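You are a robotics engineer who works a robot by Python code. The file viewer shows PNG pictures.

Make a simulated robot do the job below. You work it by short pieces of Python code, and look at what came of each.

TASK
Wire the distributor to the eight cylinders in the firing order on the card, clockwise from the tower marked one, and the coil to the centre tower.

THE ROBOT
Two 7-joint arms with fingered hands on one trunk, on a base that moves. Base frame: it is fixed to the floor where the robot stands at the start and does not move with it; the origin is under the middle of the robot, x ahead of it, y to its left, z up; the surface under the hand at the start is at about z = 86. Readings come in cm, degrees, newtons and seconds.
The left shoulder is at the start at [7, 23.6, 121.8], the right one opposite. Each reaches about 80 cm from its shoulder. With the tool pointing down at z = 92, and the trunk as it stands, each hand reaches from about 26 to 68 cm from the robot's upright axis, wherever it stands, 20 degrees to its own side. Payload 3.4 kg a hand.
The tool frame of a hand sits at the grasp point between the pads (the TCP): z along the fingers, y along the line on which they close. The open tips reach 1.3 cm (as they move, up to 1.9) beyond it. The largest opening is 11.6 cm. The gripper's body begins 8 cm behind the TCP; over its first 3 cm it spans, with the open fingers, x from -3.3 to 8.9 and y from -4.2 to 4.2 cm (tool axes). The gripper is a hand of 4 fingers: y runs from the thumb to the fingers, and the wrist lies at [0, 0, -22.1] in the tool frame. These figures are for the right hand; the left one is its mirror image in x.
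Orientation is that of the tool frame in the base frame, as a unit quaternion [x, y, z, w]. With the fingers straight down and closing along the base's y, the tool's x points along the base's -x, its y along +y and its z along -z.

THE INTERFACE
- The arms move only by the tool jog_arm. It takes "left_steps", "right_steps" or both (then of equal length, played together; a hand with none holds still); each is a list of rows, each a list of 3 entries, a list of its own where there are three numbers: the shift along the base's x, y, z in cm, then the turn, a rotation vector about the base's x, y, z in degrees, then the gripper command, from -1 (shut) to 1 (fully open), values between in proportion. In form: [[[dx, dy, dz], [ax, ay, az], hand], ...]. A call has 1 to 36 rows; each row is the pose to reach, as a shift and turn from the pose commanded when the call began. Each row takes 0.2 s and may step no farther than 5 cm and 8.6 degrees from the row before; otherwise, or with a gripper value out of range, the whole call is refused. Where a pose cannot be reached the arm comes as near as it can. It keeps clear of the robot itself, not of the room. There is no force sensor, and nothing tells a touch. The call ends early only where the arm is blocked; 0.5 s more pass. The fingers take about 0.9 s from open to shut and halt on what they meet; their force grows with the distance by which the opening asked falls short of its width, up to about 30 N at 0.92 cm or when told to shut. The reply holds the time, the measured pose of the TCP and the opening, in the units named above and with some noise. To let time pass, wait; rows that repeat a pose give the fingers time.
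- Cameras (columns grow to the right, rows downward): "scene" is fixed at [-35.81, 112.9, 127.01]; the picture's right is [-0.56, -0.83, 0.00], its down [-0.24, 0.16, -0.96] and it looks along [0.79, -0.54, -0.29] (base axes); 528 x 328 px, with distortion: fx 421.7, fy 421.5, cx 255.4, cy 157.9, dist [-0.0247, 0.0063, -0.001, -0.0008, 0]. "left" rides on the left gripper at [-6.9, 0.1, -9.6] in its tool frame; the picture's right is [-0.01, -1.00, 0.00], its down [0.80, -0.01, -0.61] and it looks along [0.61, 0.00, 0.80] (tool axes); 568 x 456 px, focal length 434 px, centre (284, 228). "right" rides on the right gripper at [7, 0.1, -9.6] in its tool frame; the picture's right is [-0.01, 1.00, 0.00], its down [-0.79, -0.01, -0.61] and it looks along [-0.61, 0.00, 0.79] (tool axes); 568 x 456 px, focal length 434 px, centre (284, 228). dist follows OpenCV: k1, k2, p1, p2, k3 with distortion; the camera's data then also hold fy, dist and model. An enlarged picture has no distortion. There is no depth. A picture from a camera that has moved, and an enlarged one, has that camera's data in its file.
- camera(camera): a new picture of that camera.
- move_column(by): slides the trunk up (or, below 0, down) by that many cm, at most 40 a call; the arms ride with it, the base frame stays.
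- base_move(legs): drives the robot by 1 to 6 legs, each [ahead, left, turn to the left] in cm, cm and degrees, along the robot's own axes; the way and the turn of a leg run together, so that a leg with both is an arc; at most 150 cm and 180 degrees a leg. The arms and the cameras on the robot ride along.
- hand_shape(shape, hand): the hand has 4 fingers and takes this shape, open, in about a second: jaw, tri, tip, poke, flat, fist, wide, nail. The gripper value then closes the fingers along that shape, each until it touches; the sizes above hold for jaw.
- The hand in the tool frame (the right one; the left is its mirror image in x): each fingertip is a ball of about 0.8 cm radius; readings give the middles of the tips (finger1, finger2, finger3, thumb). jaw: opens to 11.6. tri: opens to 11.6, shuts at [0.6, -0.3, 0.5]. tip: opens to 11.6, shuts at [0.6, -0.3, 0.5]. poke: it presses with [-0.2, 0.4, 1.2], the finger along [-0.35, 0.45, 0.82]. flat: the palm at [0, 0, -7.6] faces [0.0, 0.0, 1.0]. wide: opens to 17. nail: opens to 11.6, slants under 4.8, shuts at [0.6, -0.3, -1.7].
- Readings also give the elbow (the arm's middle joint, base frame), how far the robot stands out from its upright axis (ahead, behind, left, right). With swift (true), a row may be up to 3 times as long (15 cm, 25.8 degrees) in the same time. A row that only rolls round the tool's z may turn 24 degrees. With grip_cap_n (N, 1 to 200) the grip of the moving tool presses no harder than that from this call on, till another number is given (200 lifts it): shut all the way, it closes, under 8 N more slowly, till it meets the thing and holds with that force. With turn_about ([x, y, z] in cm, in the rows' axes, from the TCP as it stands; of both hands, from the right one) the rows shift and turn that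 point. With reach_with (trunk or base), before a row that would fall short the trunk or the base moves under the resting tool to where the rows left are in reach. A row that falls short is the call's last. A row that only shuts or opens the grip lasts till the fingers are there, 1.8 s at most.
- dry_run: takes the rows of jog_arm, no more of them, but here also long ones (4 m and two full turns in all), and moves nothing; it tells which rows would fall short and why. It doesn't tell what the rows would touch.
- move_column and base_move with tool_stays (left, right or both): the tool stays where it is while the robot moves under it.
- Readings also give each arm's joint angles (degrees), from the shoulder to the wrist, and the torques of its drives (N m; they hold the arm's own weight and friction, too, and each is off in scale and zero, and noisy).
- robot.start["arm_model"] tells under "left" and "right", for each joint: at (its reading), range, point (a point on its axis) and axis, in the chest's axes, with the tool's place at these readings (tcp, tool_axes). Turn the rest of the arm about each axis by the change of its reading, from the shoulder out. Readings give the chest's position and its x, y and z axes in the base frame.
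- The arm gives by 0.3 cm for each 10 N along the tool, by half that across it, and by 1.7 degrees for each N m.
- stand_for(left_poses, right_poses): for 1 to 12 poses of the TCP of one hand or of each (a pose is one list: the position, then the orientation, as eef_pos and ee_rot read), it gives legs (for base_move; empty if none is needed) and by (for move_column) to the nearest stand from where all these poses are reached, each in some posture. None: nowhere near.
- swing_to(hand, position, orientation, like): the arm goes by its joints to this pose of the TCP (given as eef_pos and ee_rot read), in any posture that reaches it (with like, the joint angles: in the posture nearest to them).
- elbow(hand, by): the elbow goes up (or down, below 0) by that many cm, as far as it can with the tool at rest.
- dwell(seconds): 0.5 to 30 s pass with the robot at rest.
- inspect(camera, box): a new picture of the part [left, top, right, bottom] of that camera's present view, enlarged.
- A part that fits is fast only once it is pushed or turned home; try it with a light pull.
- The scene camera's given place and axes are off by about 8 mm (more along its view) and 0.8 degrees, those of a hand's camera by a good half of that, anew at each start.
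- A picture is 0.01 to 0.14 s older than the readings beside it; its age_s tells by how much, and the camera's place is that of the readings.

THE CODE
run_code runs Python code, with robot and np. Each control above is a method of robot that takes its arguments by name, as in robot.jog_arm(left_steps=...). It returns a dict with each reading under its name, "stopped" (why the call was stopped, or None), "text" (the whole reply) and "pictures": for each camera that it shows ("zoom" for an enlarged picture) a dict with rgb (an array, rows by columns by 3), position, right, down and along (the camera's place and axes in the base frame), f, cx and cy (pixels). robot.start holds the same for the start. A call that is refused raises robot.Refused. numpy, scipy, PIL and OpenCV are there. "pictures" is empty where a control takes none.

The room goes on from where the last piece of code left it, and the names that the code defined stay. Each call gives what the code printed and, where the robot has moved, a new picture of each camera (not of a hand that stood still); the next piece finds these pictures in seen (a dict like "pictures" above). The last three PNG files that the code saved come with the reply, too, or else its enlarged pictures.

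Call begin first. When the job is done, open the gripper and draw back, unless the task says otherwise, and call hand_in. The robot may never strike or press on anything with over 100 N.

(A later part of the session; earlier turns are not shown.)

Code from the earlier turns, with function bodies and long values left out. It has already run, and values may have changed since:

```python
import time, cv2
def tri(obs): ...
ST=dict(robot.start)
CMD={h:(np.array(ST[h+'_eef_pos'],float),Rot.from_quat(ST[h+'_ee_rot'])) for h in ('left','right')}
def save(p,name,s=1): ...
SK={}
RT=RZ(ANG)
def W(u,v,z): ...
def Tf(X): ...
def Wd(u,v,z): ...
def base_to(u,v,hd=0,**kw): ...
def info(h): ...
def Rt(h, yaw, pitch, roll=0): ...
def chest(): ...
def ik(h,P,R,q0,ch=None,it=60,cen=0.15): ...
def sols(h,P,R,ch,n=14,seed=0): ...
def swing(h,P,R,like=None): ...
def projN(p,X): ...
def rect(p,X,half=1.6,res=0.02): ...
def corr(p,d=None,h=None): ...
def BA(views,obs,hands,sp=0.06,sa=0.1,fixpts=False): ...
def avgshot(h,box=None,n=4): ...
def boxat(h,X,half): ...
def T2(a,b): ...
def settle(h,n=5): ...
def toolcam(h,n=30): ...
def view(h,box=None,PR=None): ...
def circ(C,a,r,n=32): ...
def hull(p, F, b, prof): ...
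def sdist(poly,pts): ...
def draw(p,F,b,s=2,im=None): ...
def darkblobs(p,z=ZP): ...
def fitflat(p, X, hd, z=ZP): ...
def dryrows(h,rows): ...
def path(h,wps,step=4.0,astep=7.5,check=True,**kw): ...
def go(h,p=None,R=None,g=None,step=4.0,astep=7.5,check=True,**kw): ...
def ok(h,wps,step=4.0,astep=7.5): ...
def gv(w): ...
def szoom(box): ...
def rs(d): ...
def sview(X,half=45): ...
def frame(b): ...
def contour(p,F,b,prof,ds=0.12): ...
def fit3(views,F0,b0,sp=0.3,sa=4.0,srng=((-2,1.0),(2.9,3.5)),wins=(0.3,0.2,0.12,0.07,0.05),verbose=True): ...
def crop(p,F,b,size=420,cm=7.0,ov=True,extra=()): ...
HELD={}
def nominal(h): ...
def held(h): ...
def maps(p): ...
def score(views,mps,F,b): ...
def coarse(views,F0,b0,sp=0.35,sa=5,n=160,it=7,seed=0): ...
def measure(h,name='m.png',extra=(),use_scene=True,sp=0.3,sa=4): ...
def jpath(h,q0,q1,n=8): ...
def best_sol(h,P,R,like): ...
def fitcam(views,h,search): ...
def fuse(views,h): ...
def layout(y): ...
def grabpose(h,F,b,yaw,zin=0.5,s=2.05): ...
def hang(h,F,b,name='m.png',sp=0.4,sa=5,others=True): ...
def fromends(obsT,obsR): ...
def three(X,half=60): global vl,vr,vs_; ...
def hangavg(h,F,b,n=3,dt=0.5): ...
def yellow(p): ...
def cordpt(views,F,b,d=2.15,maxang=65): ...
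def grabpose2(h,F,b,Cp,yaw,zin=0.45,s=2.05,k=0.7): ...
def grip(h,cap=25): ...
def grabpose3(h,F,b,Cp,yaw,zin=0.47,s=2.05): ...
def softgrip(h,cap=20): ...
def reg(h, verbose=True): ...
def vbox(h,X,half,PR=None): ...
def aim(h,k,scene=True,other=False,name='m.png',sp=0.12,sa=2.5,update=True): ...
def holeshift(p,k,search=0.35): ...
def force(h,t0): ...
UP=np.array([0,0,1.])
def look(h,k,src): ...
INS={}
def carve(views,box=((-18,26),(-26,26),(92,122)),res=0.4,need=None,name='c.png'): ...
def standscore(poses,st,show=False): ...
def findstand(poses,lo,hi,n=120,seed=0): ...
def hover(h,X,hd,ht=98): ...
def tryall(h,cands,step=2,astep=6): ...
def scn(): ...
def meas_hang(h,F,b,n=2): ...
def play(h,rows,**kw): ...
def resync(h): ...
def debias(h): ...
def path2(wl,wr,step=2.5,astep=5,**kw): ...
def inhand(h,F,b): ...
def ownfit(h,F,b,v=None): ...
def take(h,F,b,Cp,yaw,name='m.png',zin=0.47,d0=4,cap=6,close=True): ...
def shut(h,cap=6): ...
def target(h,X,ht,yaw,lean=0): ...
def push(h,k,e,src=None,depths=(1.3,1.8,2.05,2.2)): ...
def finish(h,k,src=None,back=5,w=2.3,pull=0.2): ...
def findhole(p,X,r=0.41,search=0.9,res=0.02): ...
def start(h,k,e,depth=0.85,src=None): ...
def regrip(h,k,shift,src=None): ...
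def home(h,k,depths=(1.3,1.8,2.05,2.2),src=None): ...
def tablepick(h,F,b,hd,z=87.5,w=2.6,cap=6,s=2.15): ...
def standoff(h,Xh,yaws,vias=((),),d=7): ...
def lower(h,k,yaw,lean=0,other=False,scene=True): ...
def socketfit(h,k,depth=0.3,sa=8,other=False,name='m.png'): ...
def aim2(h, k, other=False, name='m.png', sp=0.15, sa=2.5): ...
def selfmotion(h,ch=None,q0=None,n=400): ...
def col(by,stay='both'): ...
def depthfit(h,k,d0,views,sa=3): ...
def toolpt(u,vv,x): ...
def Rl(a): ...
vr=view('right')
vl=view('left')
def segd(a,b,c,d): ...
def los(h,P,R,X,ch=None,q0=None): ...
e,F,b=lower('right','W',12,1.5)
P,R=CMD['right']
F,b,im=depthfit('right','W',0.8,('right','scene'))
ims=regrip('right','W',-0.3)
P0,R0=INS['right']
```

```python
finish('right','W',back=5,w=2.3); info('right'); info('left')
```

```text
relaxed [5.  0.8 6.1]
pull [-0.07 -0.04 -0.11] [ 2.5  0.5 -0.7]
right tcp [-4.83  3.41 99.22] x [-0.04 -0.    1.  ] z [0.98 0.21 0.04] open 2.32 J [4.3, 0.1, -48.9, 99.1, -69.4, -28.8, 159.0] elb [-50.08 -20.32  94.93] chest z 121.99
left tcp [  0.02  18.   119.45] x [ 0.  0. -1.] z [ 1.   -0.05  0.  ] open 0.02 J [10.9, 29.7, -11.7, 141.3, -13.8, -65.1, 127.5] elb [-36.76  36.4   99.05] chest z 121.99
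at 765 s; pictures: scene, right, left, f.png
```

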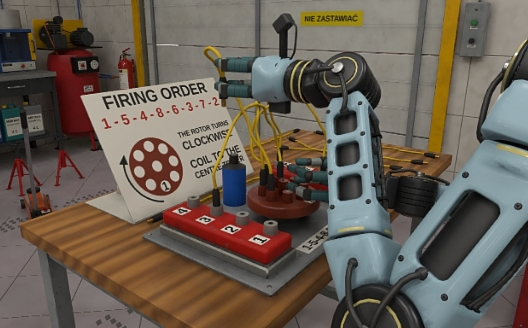

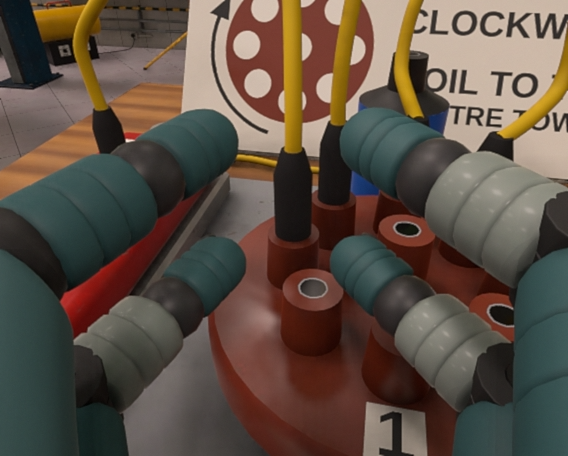

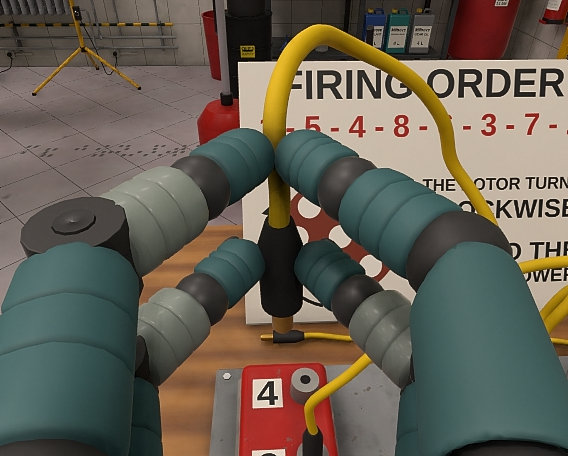

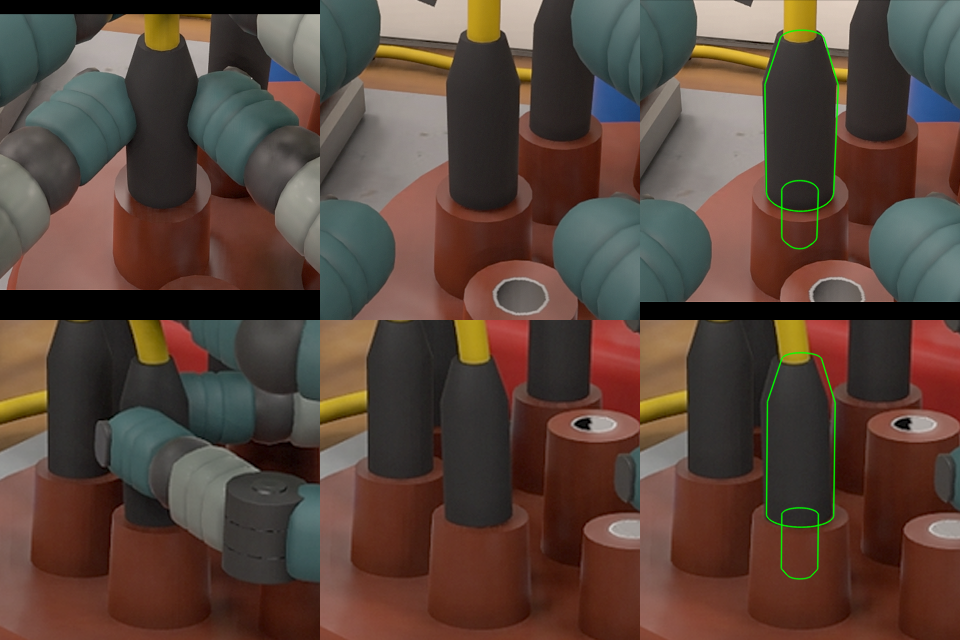

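```python
path('right',[(W(-10,1,103),Rt('right',15,90))],step=2)
F,b=held('left'); vs=[vbox('left',F+0.8*b,120),sview(F+0.5*b,44)]
F,b,sc=coarse(vs,F,b,0.4,8); F,b=fit3(vs,F,b,wins=(0.1,0.07,0.05),verbose=False); print(inhand('left',F,b)); P,R=CMD['left']; HELD['left']=(R.inv().apply(F-P),R.inv().apply(b))
save(np.hstack([crop(v,F,b) for v in vs]),'m.png')
poses=[('left','c4',*target('left',SK['c4'],-2,-80)),('left','c4up',*target('left',SK['c4'],8,-80)),('left','tr',W(10,21,116),Rt('left',-55,90)),('right','view',W(-10,6,104),Rt('right',18,88))]
best=findstand(poses,[-62,10,112,-50],[-40,45,134,0])
```

```text
(array([1.98, 0.01, 0.99]), array([-1.  ,  0.02, -0.  ]))
[-61.  33. 114. -40.] 39.9
   left c4 [ 31.  25.  14.  63.  98. -64.  10.] 0.0 38 [-21.21  46.1   94.92]
   left c4up [ 36.  31.  10.  72.  96. -62.  26.] 0.0 47 [-19.09  47.58  97.33]
   left tr [ 20.  49.   8. 108.  63. -38.  84.] 0.0 36 [-20.51  56.9   98.77]
   right view [ 38.  13. -45.  97.  53. -27.  76.] 0.0 36 [-59.42  -4.69  94.31]
at 767 s; pictures: scene, right, left, m.png
```

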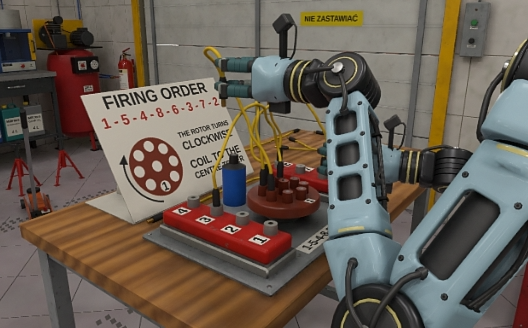

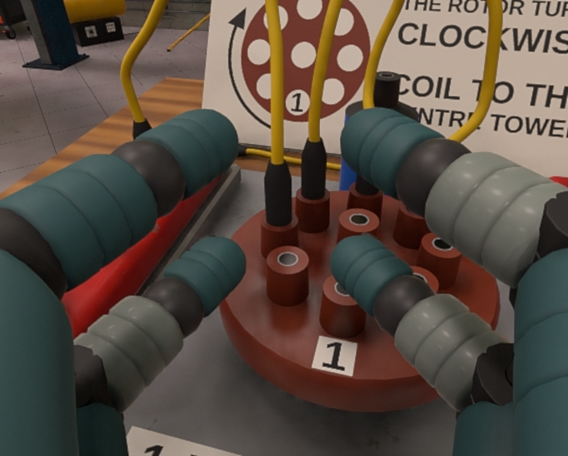

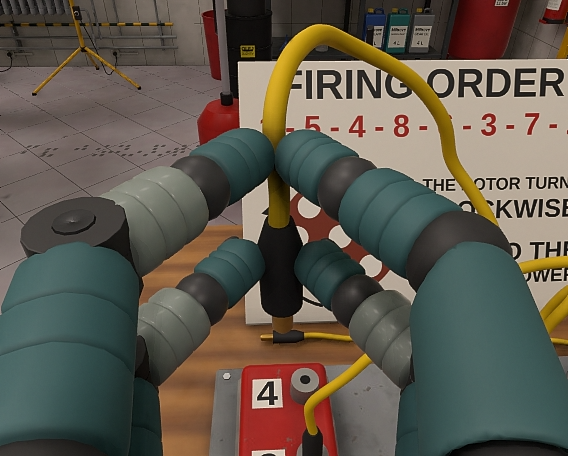

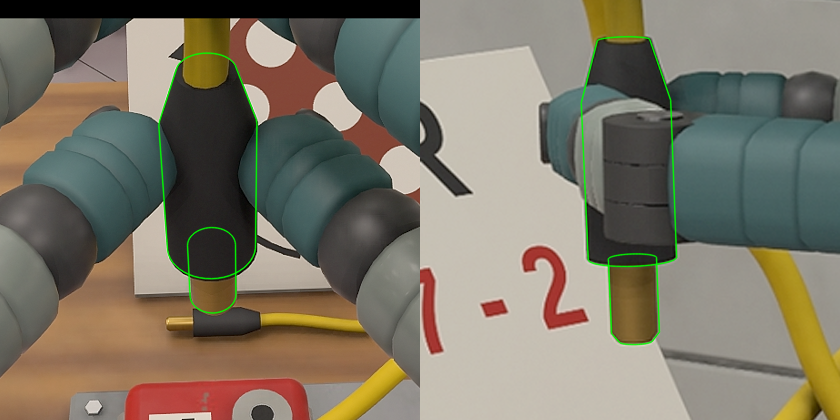

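```python
path('left',[(W(6,20,119),Rt('left',-28,90))],step=1.2,astep=3)
go('right',W(-11,2,104),Rt('right',15,90),g=1)
base_to(-60,18,-20,tool_stays='both'); info('left'); info('right')
base_to(-58,31,-36,tool_stays='both'); info('left'); info('right'); print(grip('left',6))
```

```text
base [-59.66  17.34] -20.2
left tcp [  5.98  19.78 118.9 ] x [ 0.  0. -1.] z [ 0.88 -0.47 -0.  ] open 0.02 J [18.8, 38.5, -10.0, 123.9, 11.6, -43.8, 121.4] elb [-30.19  49.96 102.35] chest z 122.01
right tcp [-10.96   1.95 103.98] x [0. 0. 1.] z [ 0.97  0.25 -0.  ] open 11.53 J [13.6, 28.0, -47.1, 119.6, -24.3, -26.1, 141.4] elb [-57.9  -19.97  97.92] chest z 122.01
base [-58.31  31.14] -36.0
left tcp [  5.71  19.69 118.96] x [-0.  0. -1.] z [ 0.88 -0.47 -0.  ] open 0.02 J [15.2, 30.3, -8.5, 129.9, -8.6, -57.4, 126.4] elb [-23.56  51.88  99.97] chest z 122.23
right tcp [-11.21   1.71 103.92] x [0. 0. 1.] z [ 0.97  0.25 -0.01] open 11.53 J [36.1, 34.9, -59.0, 104.3, -0.5, -6.7, 138.4] elb [-62.09 -11.81 104.05] chest z 122.23
gap plug 1.43 gap cord 1.72 mid -0.04
False
at 782 s; pictures: scene, right, left
```

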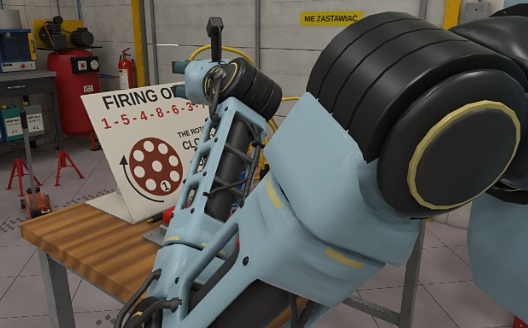

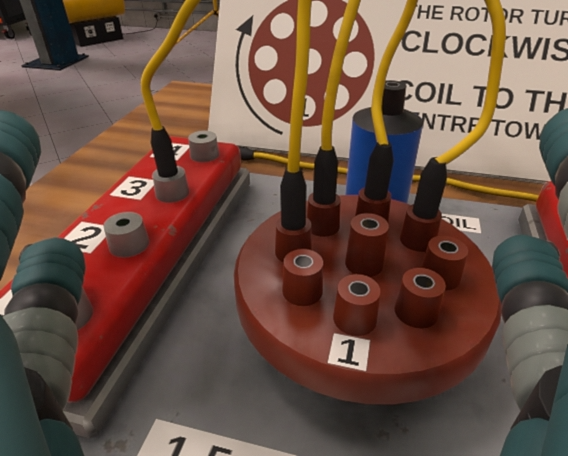

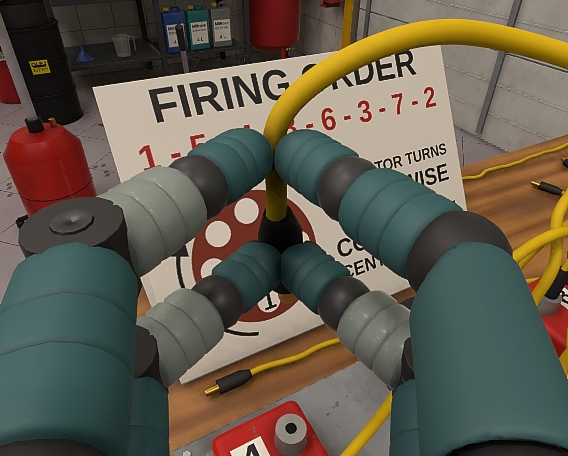

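```python
w=[(W(11,21.5,117),Rt('left',-50,86)),(W(12.3,20,110),Rt('left',-70,81)),(W(12,18,105),Rt('left',-80,78))]
print(ok('left',w+[(W(12,17,98),Rt('left',-80,78)),(W(12,15.8,97.5),Rt('left',-80,90))]))
path('left',w[:1],step=0.8,astep=2); ft=np.array(ST['left_fingertips']); print(ft)
path('left',w[1:],step=0.8,astep=2); print(np.array(ST['left_fingertips'])); info('left')
three(W(12,16,100))
```

```text
(True, 'every row is in reach')
[[-1.83  0.96  0.6 ]
 [ 1.95  0.67  0.27]
 [ 1.81 -0.76  0.27]
 [-1.76 -0.62  0.62]]
[[-1.83  0.96  0.6 ]
 [ 1.95  0.67  0.27]
 [ 1.96 -0.62  0.34]
 [-1.81 -0.51  0.61]]
left tcp [ 12.13  17.83 105.02] x [-0.04  0.2  -0.98] z [ 0.17 -0.96 -0.21] open 0.02 J [30.3, 50.6, -19.9, 76.7, 120.0, -45.7, 21.3] elb [-17.44  56.06 107.95] chest z 122.14
at 790 s; pictures: scene, left, h.png
```

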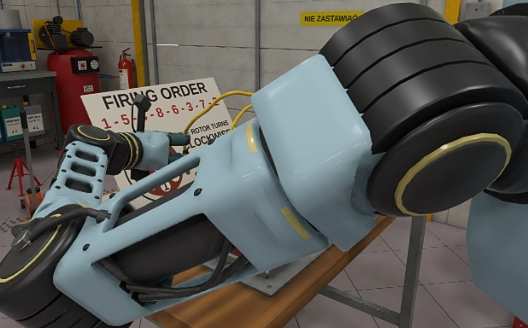

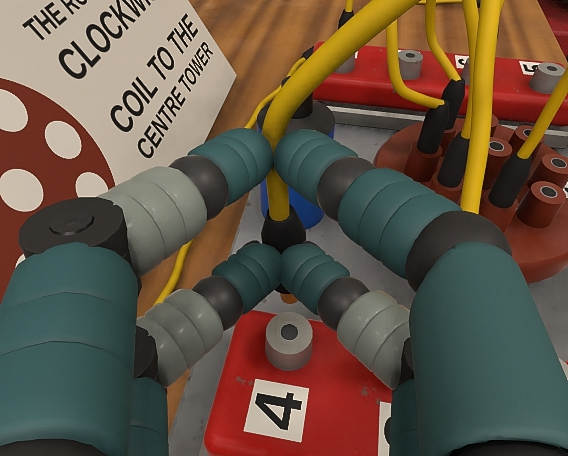

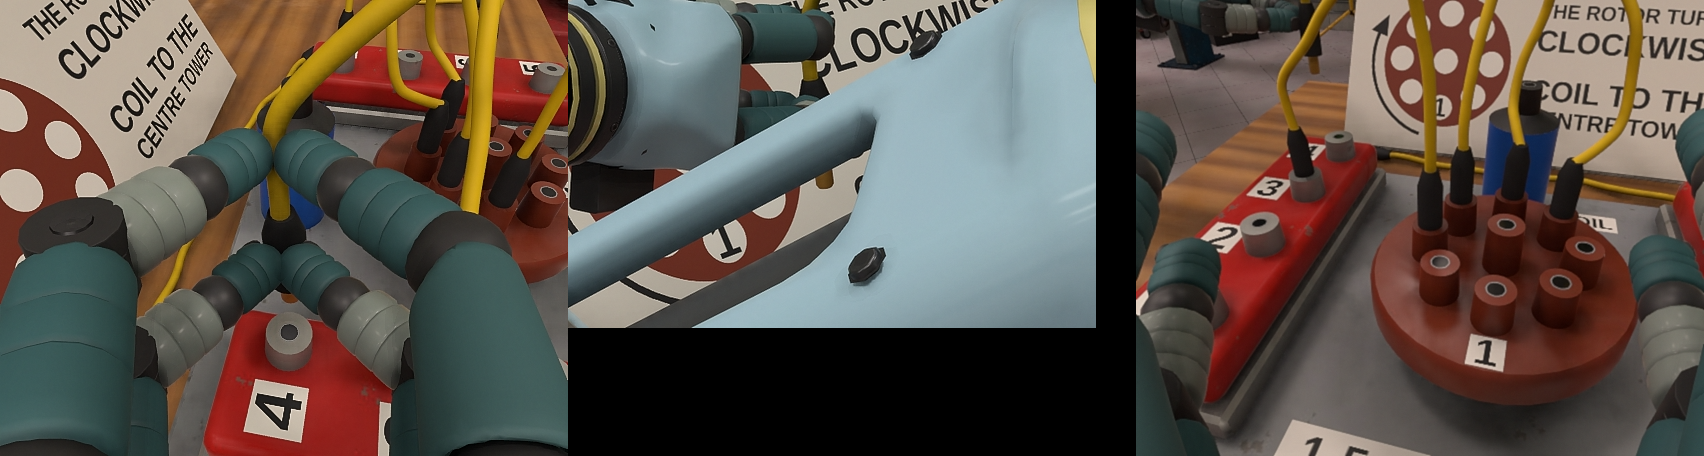

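```python
Xt,res=tri([(vl,289,299),(vr,1314-1136,72)]); print(Tf(Xt),res)
F=Xt+1.3*UP; b=UP.copy()
vs=[vbox('left',F+0.8*b,120,reg('left')),vbox('right',F+0.8*b,60,reg('right'))]
F,b,sc=coarse(vs,F,b,0.25,5); F,b=fit3(vs,F,b,wins=(0.1,0.07,0.05),verbose=False); print(Tf(F),np.degrees(RT.inv().apply(b)[:2]),inhand('left',F,b),Tf(SK['c4']))
save(np.vstack([np.hstack([crop(v,F,b,cm=9) for v in vs]),np.hstack([crop(v,F,b,ov=False,cm=9) for v in vs])]),'m.png')
```

```text
[11.9  16.67 99.17] [0.04018402953865017, 0.04018402953864899]
left reg ['C', 'S', 'SW', 'c4'] [ 0.21 -0.04  0.01] [-0.02 -0.02  0.13] res 0.5
right reg ['C', 'E', 'SE', 'S', 'SW', 'c2'] [0.14 0.05 0.08] [ 0.04 -0.04 -0.04] res 0.4
[ 12.2   16.69 100.63] [ 3.79 -0.02] (array([1.99, 0.11, 1.8 ]), array([-0.98,  0.07, -0.2 ])) [12.19 15.35 93.9 ]
at 790 s; pictures: m.png
```

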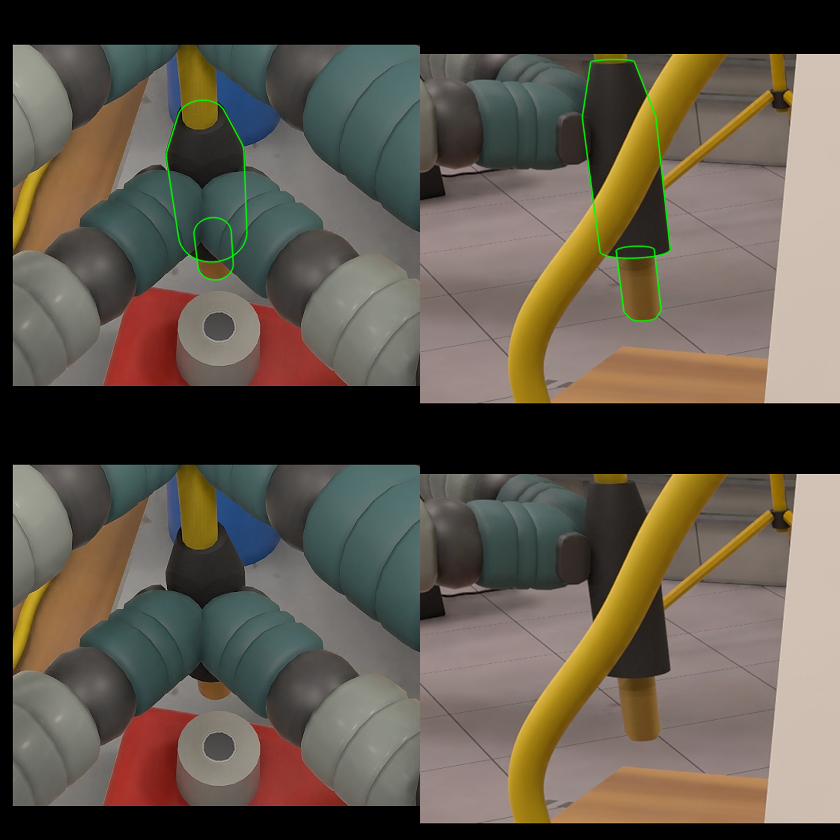

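```python
P,R=CMD['left']; HELD['left']=(R.inv().apply(F-P),R.inv().apply(b))
e,F,b=lower('left','c4',-80,0,other=True,scene=False); print(np.array(ST['left_fingertips'])); info('left')
```

```text
left reg ['c4'] [ 0.23 -0.11  0.05] [-0.01 -0.02  0.  ] res 0.1
right reg ['C', 'E', 'SE', 'S', 'SW', 'c2'] [0.14 0.03 0.09] [ 0.05 -0.04 -0.01] res 0.3
left c4 score 5.7 tip-hole [ 0.08 -0.1   1.27] tilt [-0.17 -0.03] inhand [2.   0.16 1.92]
left reg: none
right reg ['C', 'E', 'SE', 'S', 'SW', 'c2'] [0.14 0.03 0.09] [ 0.04 -0.04  0.  ] res 0.2
left c4 score 6.5 tip-hole [-0.08  0.08  0.41] tilt [-2.23 -0.81] inhand [ 1.95 -0.04  1.84]
[[-1.83  0.96  0.6 ]
 [ 1.89  0.61  0.32]
 [ 1.96 -0.62  0.34]
 [-1.91 -0.51  0.65]]
left tcp [11.78 16.71 99.93] x [ 0.03  0.2  -0.98] z [ 0.17 -0.97 -0.2 ] open 0.02 J [28.2, 43.9, -18.6, 70.6, 119.8, -46.5, 9.4] elb [-18.27  54.05 105.44] chest z 122.14
at 792 s; pictures: scene, left, m.png
```

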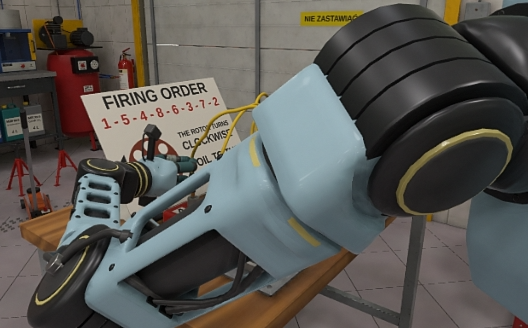

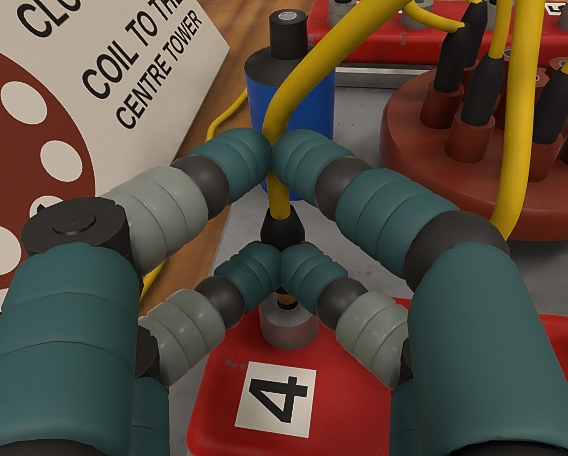

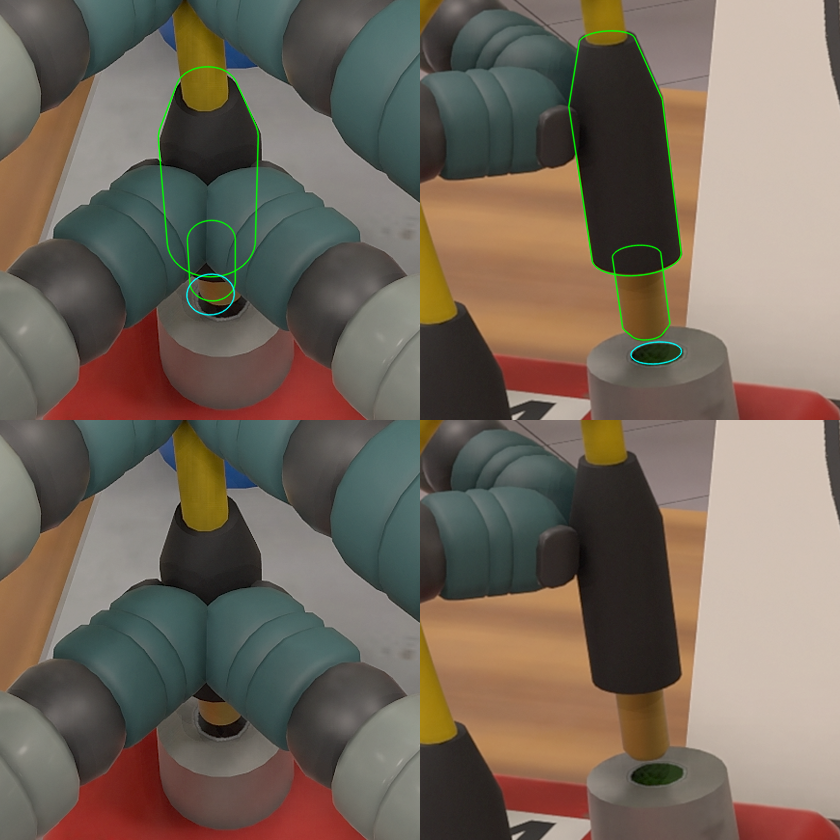

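```python
e=np.array([-0.03,0.13,0.41]); ims=start('left','c4',e,0.9,src=('left','right')); print(np.array(ST['left_fingertips']))
F,b,im=depthfit('left','c4',0.8,('left','right')); save(np.hstack(ims+[im]),'m.png')
```

```text
0.45 [ 0.03  0.09 -0.02] [-0.5  1.7  2.2]
0.9 [ 0.19 -0.12  0.19] [-0.5  1.   3.6]
[[-1.83  0.96  0.6 ]
 [ 1.89  0.61  0.32]
 [ 1.96 -0.62  0.34]
 [-1.96 -0.53  0.48]]
depth 0.68 xy [-0.18 -0.12] tilt [-0.13  0.35] inhand [ 1.72 -0.03  1.8 ]
at 795 s; pictures: scene, left, m.png
```

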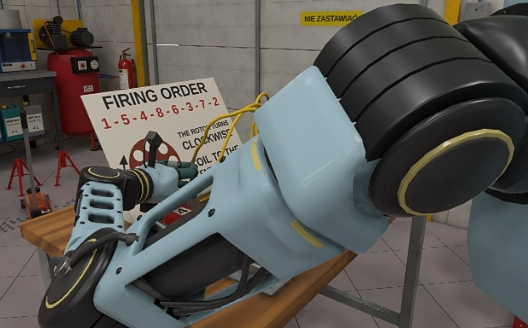

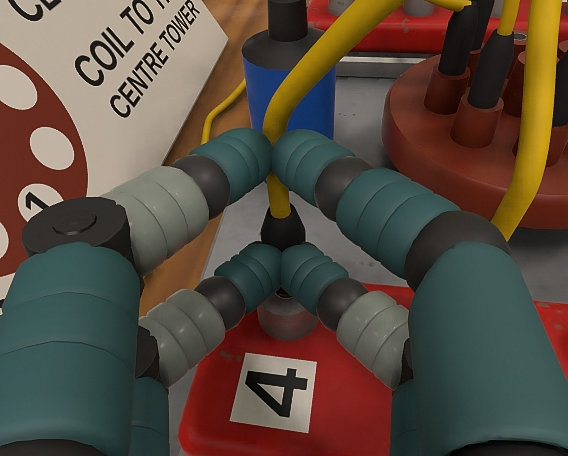

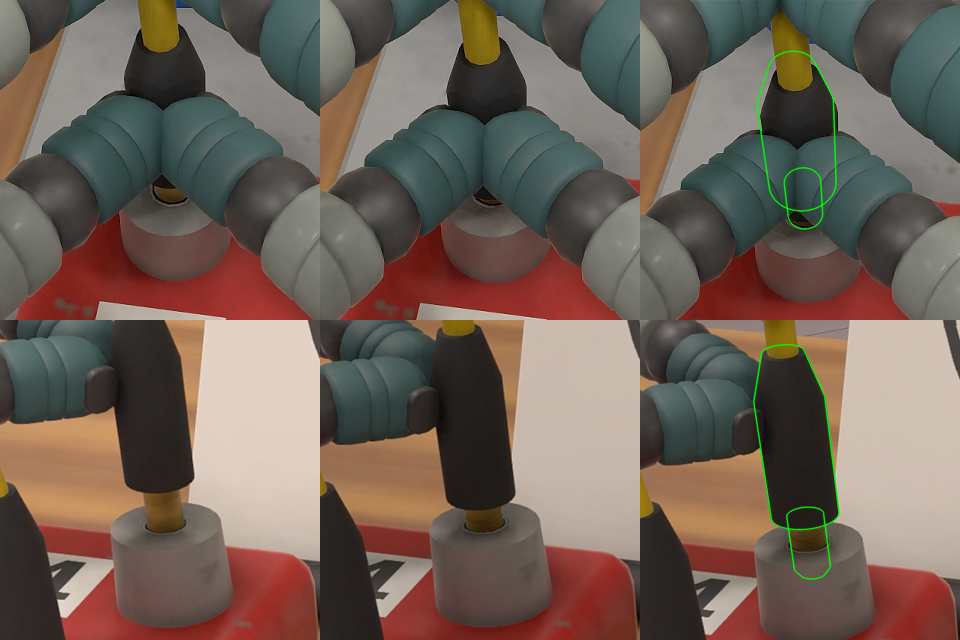

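```python
P0,R0=INS['left']; go('left',P0-[0,0,1.05],R0,check=False); print(force('left',INS['leftt0']).round(1))
a0=np.vstack([look('left','c4',s_) for s_ in ('left','right')])
go('left',g=gv(2.4)); a1=np.vstack([look('left','c4',s_) for s_ in ('left','right')])
bias=RT.apply([0.2,-0.08,0.04])   # true minus commanded, from the socket registration
Fs=SK['c4']+UP*(1.4-0.78); Pg,Rg,zg=grabpose(h:='left',Fs,UP.copy(),-80,zin=0.47); Pg=Pg-bias
path('left',[(Pg,Rg)],step=0.5,astep=4,check=False)
F,b,im=depthfit('left','c4',0.75,('left','right')); save(np.hstack([a0,a1,im]),'m.png')
```

```text
[-0.4  0.5  5.6]
depth 0.76 xy [-0.07 -0.03] tilt [-0.56  0.22] inhand [1.84 0.09 0.59]
at 798 s; pictures: scene, left, m.png
```

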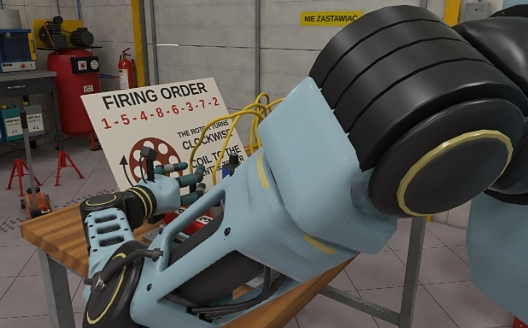

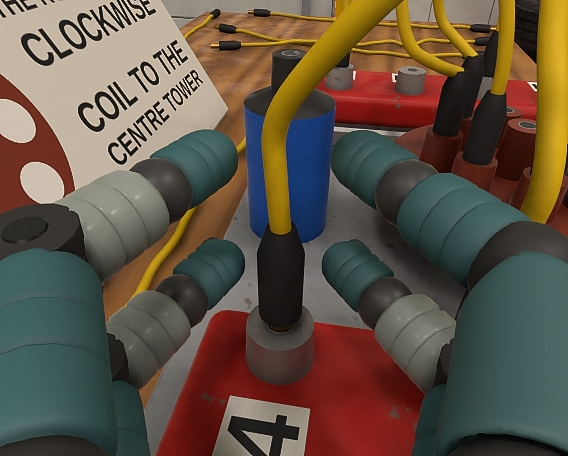

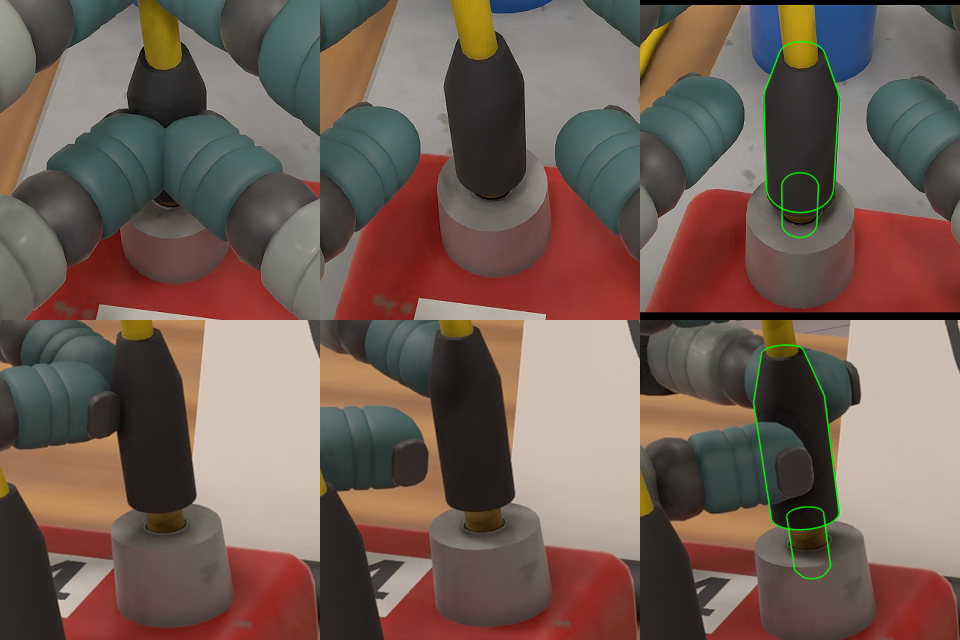

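```python
go('left',CMD['left'][0]+Wd(0.06,0,0.06),check=False)
INS['left']=(CMD['left'][0]+[0,0,0.76],CMD['left'][1]); INS['leftt0']=np.array(ST['left_joint torques'])
go('left',g=gv(1.9)); a=grip('left',6)
if a: home('left','c4',depths=(1.25,1.75,2.05,2.2),src=('left','right'))
```

```text
gap plug 2.7 gap cord 1.81 mid -0.01
1.25 [ 0.15 -0.    0.25] [-0.4  1.6  7.5]
1.75 [ 0.05 -0.01  0.63] [ 0.1  2.  14.3]
2.05 [ 0.14 -0.08  0.63] [-0.4  1.3 12.4]
2.2 [ 0.11 -0.04  0.76] [ 0.6  2.2 14. ]
at 804 s; pictures: scene, right, left, m.png
```

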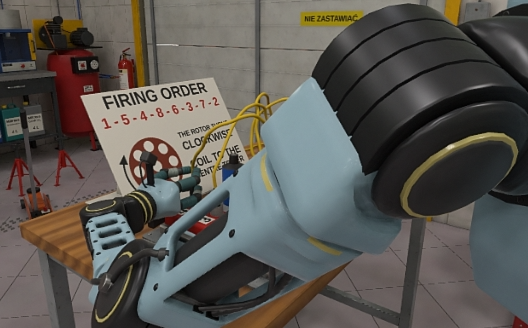

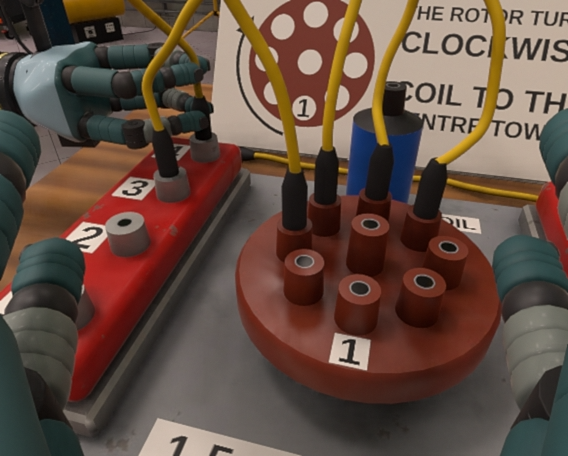

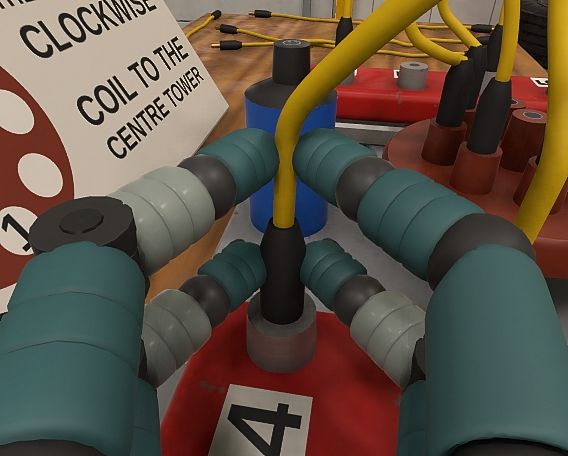

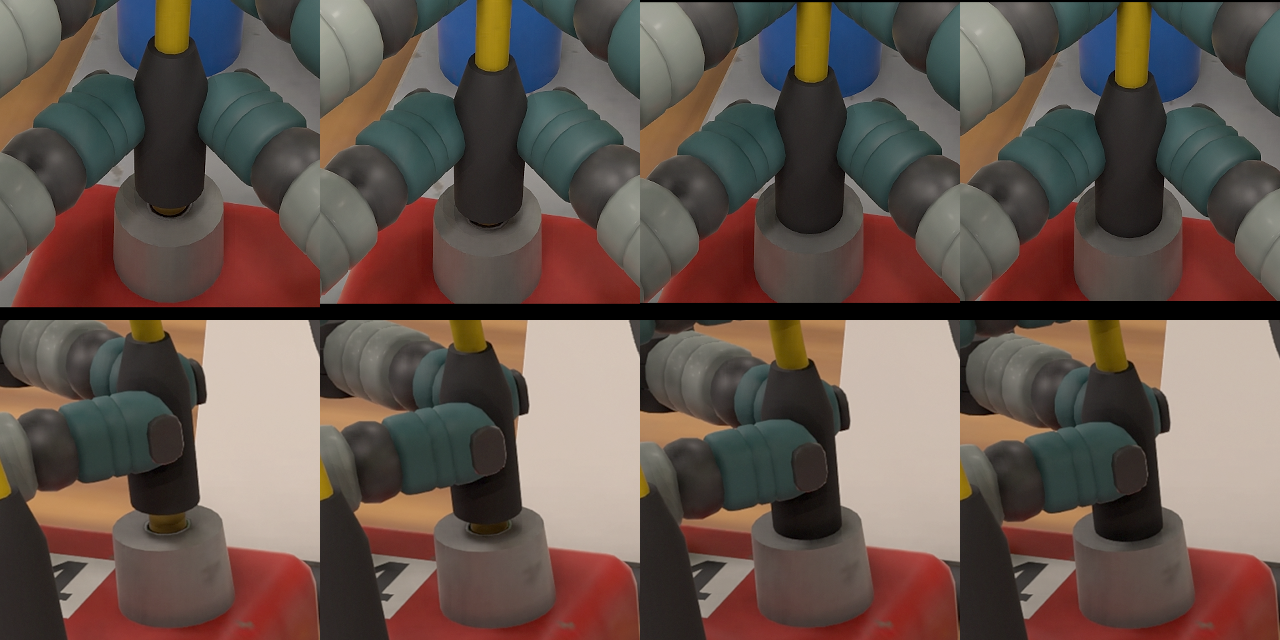

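```python
finish('left','c4',src=('left','right'),w=2.4,back=6); info('left')
R0=CMD['left'][1]
w=tryall('left',[[(W(10.5,27,103),R0),(W(8,30,112),Rt('left',-55,88)),(W(4,30,118),Rt('left',-35,88))]],step=2.5)
if w: path('left',w,step=2.5)
info('left')
```

```text
relaxed [-0.1  1.1  6. ]
pull [ 0.13 -0.05 -0.  ] [-0.3  0.4  1.8]
left tcp [11.09 21.72 98.26] x [-0.  0. -1.] z [ 0.17 -0.98 -0.  ] open 2.57 J [18.4, 39.7, -6.2, 65.4, 132.8, -55.3, -5.4] elb [-21.2   54.71 102.83] chest z 122.12
0 every row is in reach
left tcp [  4.13  29.94 117.98] x [-0.03  0.02 -1.  ] z [ 0.82 -0.58 -0.04] open 2.55 J [-8.4, 28.8, 24.6, 140.6, 28.3, -48.4, 101.5] elb [-31.25  58.52  98.6 ] chest z 122.18
at 812 s; pictures: scene, right, left, f.png
```

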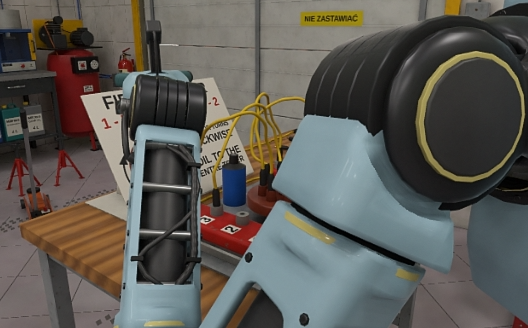

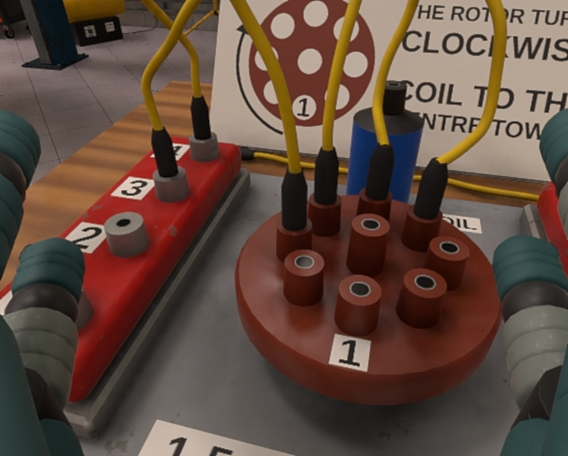

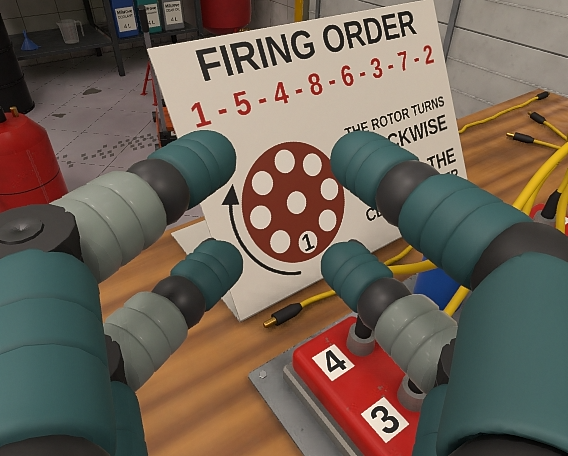

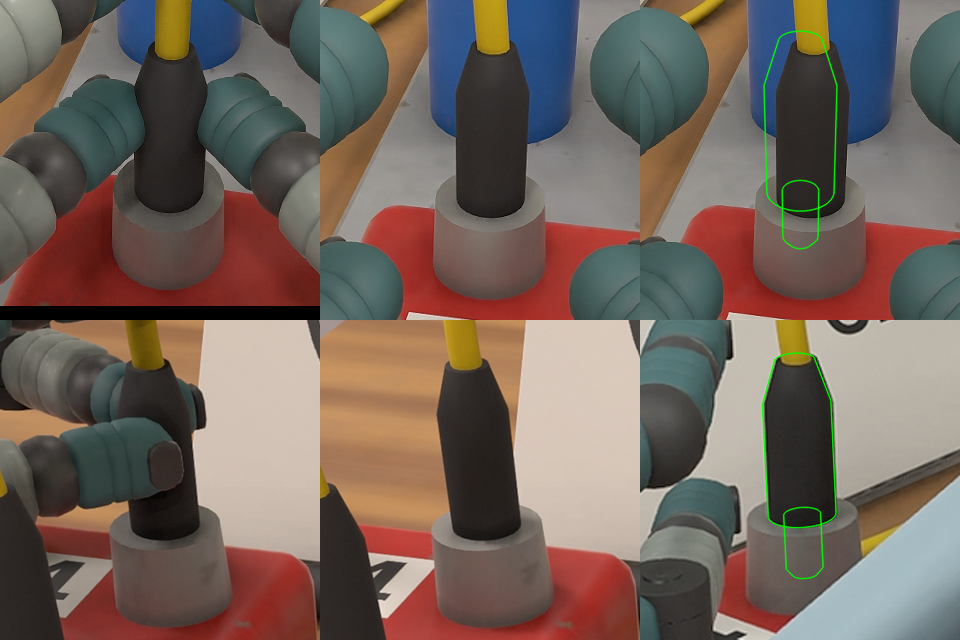

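```python
VS=[]
def tryview(h,p,yaw,pitch,via=()):
    w=list(via)+[(W(*p),Rt(h,yaw,pitch),1)]; o,t=ok(h,w,3,6)
    if not o: print('skip',h,p,t[:120]); return
    path(h,w,step=3,astep=6); VS.append(view(h))
tryview('left',(8,32,118),-65,92)
tryview('left',(14,30,120),-75,90)
tryview('left',(6,28,124),-45,88)
tryview('right',(-17,4,112),15,98)
tryview('right',(-14,-10,114),25,98)
info('left'); info('right')
save(np.vstack([np.hstack([cv2.resize(v['rgb'],(426,342)) for v in VS])]),'m.png')
```

```text
left tcp [  6.12  27.9  123.94] x [-0.02  0.03 -1.  ] z [ 0.7  -0.71 -0.04] open 11.51 J [-11.7, 61.3, 30.0, 131.1, 46.1, -36.3, 116.8] elb [-24.02  66.33 110.44] chest z 122.34
right tcp [-13.98 -10.08 114.18] x [-0.13 -0.06  0.99] z [0.9  0.42 0.14] open 11.53 J [57.9, 51.5, -67.2, 93.6, 5.5, 24.5, 156.1] elb [-64.45 -17.58 113.19] chest z 122.34
at 819 s; pictures: scene, right, left
```

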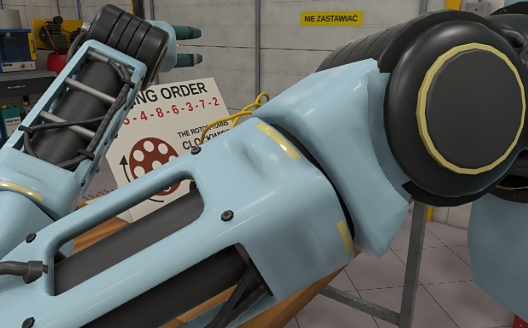

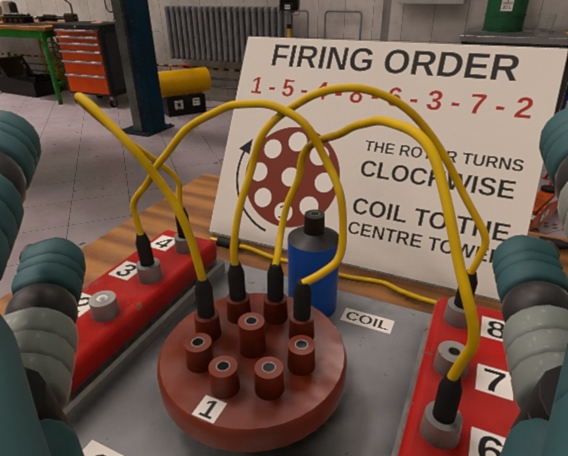

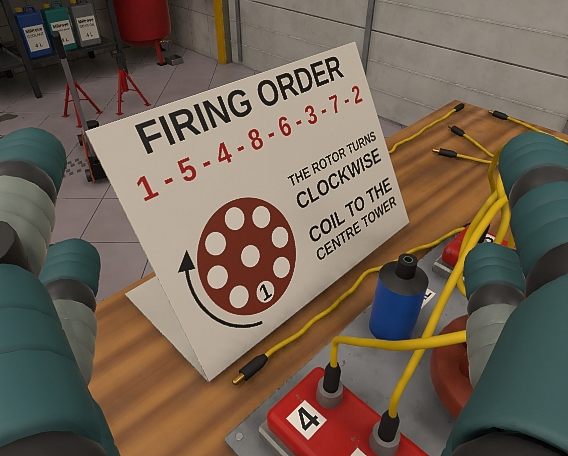

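```python
save(np.vstack([np.hstack([v['rgb'] for v in VS[:2]]),np.hstack([v['rgb'] for v in VS[3:5]])]),'m.png')
Q=carve([VS[0],VS[1],VS[3],VS[4]],need=4,name='c.png'); print(len(Q))
Q=carve([VS[0],VS[1],VS[2],VS[3],VS[4]],need=3,name='d.png'); print(len(Q))
```

```text
905
11607
at 819 s; pictures: m.png, c.png, d.png
```

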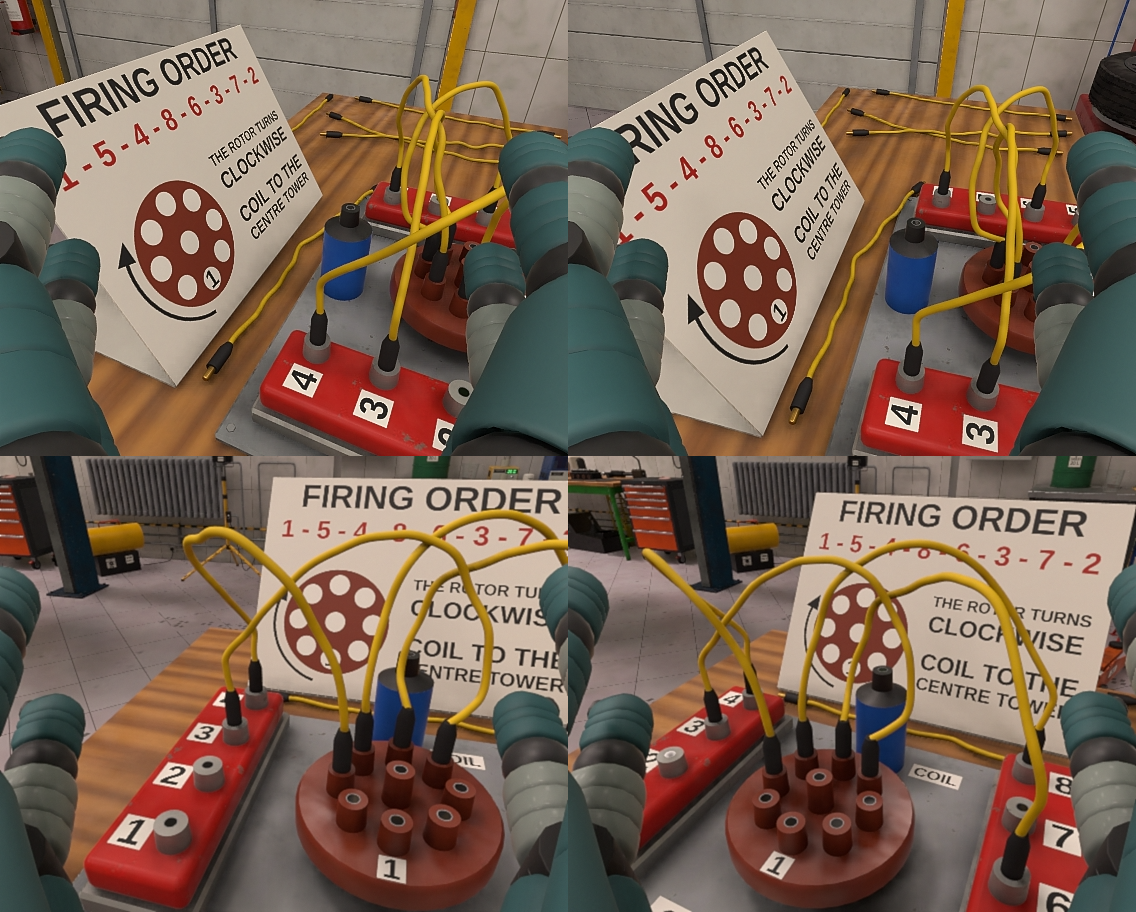

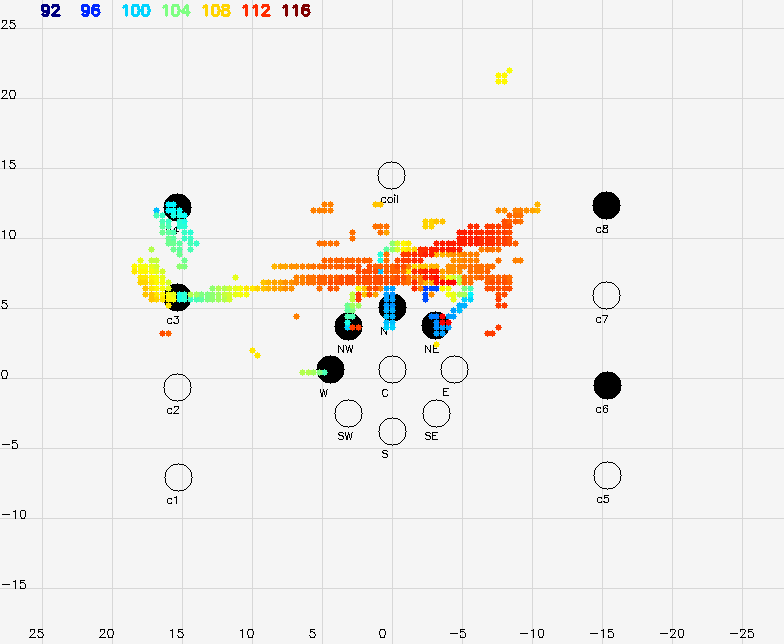

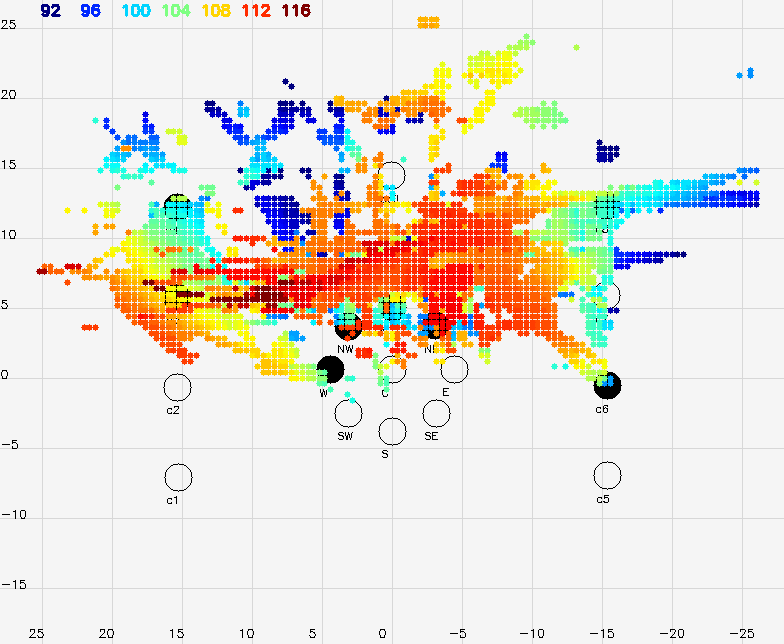

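```python
path('left',[(W(3,30,120),Rt('left',-30,88))],step=3)
path('right',[(W(-16,-12,114),Rt('right',0,85))],step=3)
col(8,stay=None); info('left'); info('right')
base_to(-62,10,-2); base_to(-56,-29,-2); info('left'); info('right')
```

```text
Traceback (most recent call last):
  File "code185", line 1, in <module>
    path('left',[(W(3,30,120),Rt('left',-30,88))],step=3)
    ~~~~^^^^^^^^^^^^^^^^^^^^^^^^^^^^^^^^^^^^^^^^^^^^^^^^^
  File "code25", line 10, in path
    if not o: raise RuntimeError('dry: '+t[:330])
              ^^^^^^^^^^^^^^^^^^^^^^^^^^^^^^^^^^^
RuntimeError: dry: left hand would fall short: row 2 (row 2: joint 4 at its end (1 is at the shoulder); short by 0.3 cm and 1.0 degrees; the last pose is in reach with the trunk moved by -5.0 cm; with reach_with the robot looks for a place from which the rows are in reach)
at 819 s; pictures: scene
```

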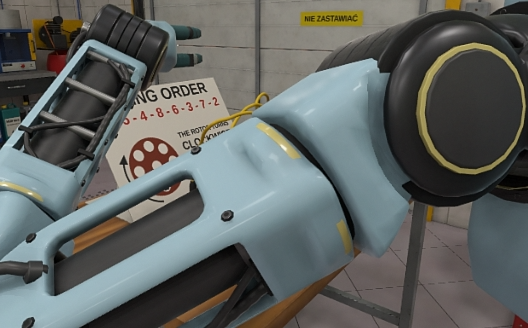

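```python
path('left',[(W(7,27,118),Rt('left',-32,88))],step=3)
path('right',[(W(-16,-12,114),Rt('right',0,85))],step=3)
col(8,stay=None); info('left'); info('right')
base_to(-62,10,-2); base_to(-56,-29,-2); info('left'); info('right')
```

```text
chest 130.3 []
left tcp [  7.26  26.93 126.01] x [-0.03  0.02 -1.  ] z [ 0.85 -0.53 -0.04] open 11.51 J [-3.0, 47.6, 11.2, 133.5, 11.0, -46.1, 129.7] elb [-25.06  61.74 112.1 ] chest z 130.3
right tcp [-15.79 -11.94 122.13] x [0.09 0.   1.  ] z [ 1.   -0.   -0.09] open 11.53 J [55.5, 58.8, -62.1, 117.2, 13.9, -20.3, 149.3] elb [-67.39 -18.22 122.12] chest z 130.3
base [-62.02  10.26] -2.2
base [-55.93 -30.12] -2.2
left tcp [  0.86   3.45 125.94] x [-0.04 -0.   -1.  ] z [ 1.    0.03 -0.04] open 11.51 J [-3.1, 47.6, 11.3, 133.5, 11.1, -46.1, 129.6] elb [-45.83  14.14 112.22] chest z 130.16
right tcp [  3.31 -41.64 122.44] x [0.07 0.05 1.  ] z [ 0.83  0.55 -0.09] open 11.53 J [55.5, 58.8, -62.1, 117.3, 14.0, -20.3, 149.3] elb [-36.28 -76.   122.27] chest z 130.16
at 832 s; pictures: scene, right, left
```

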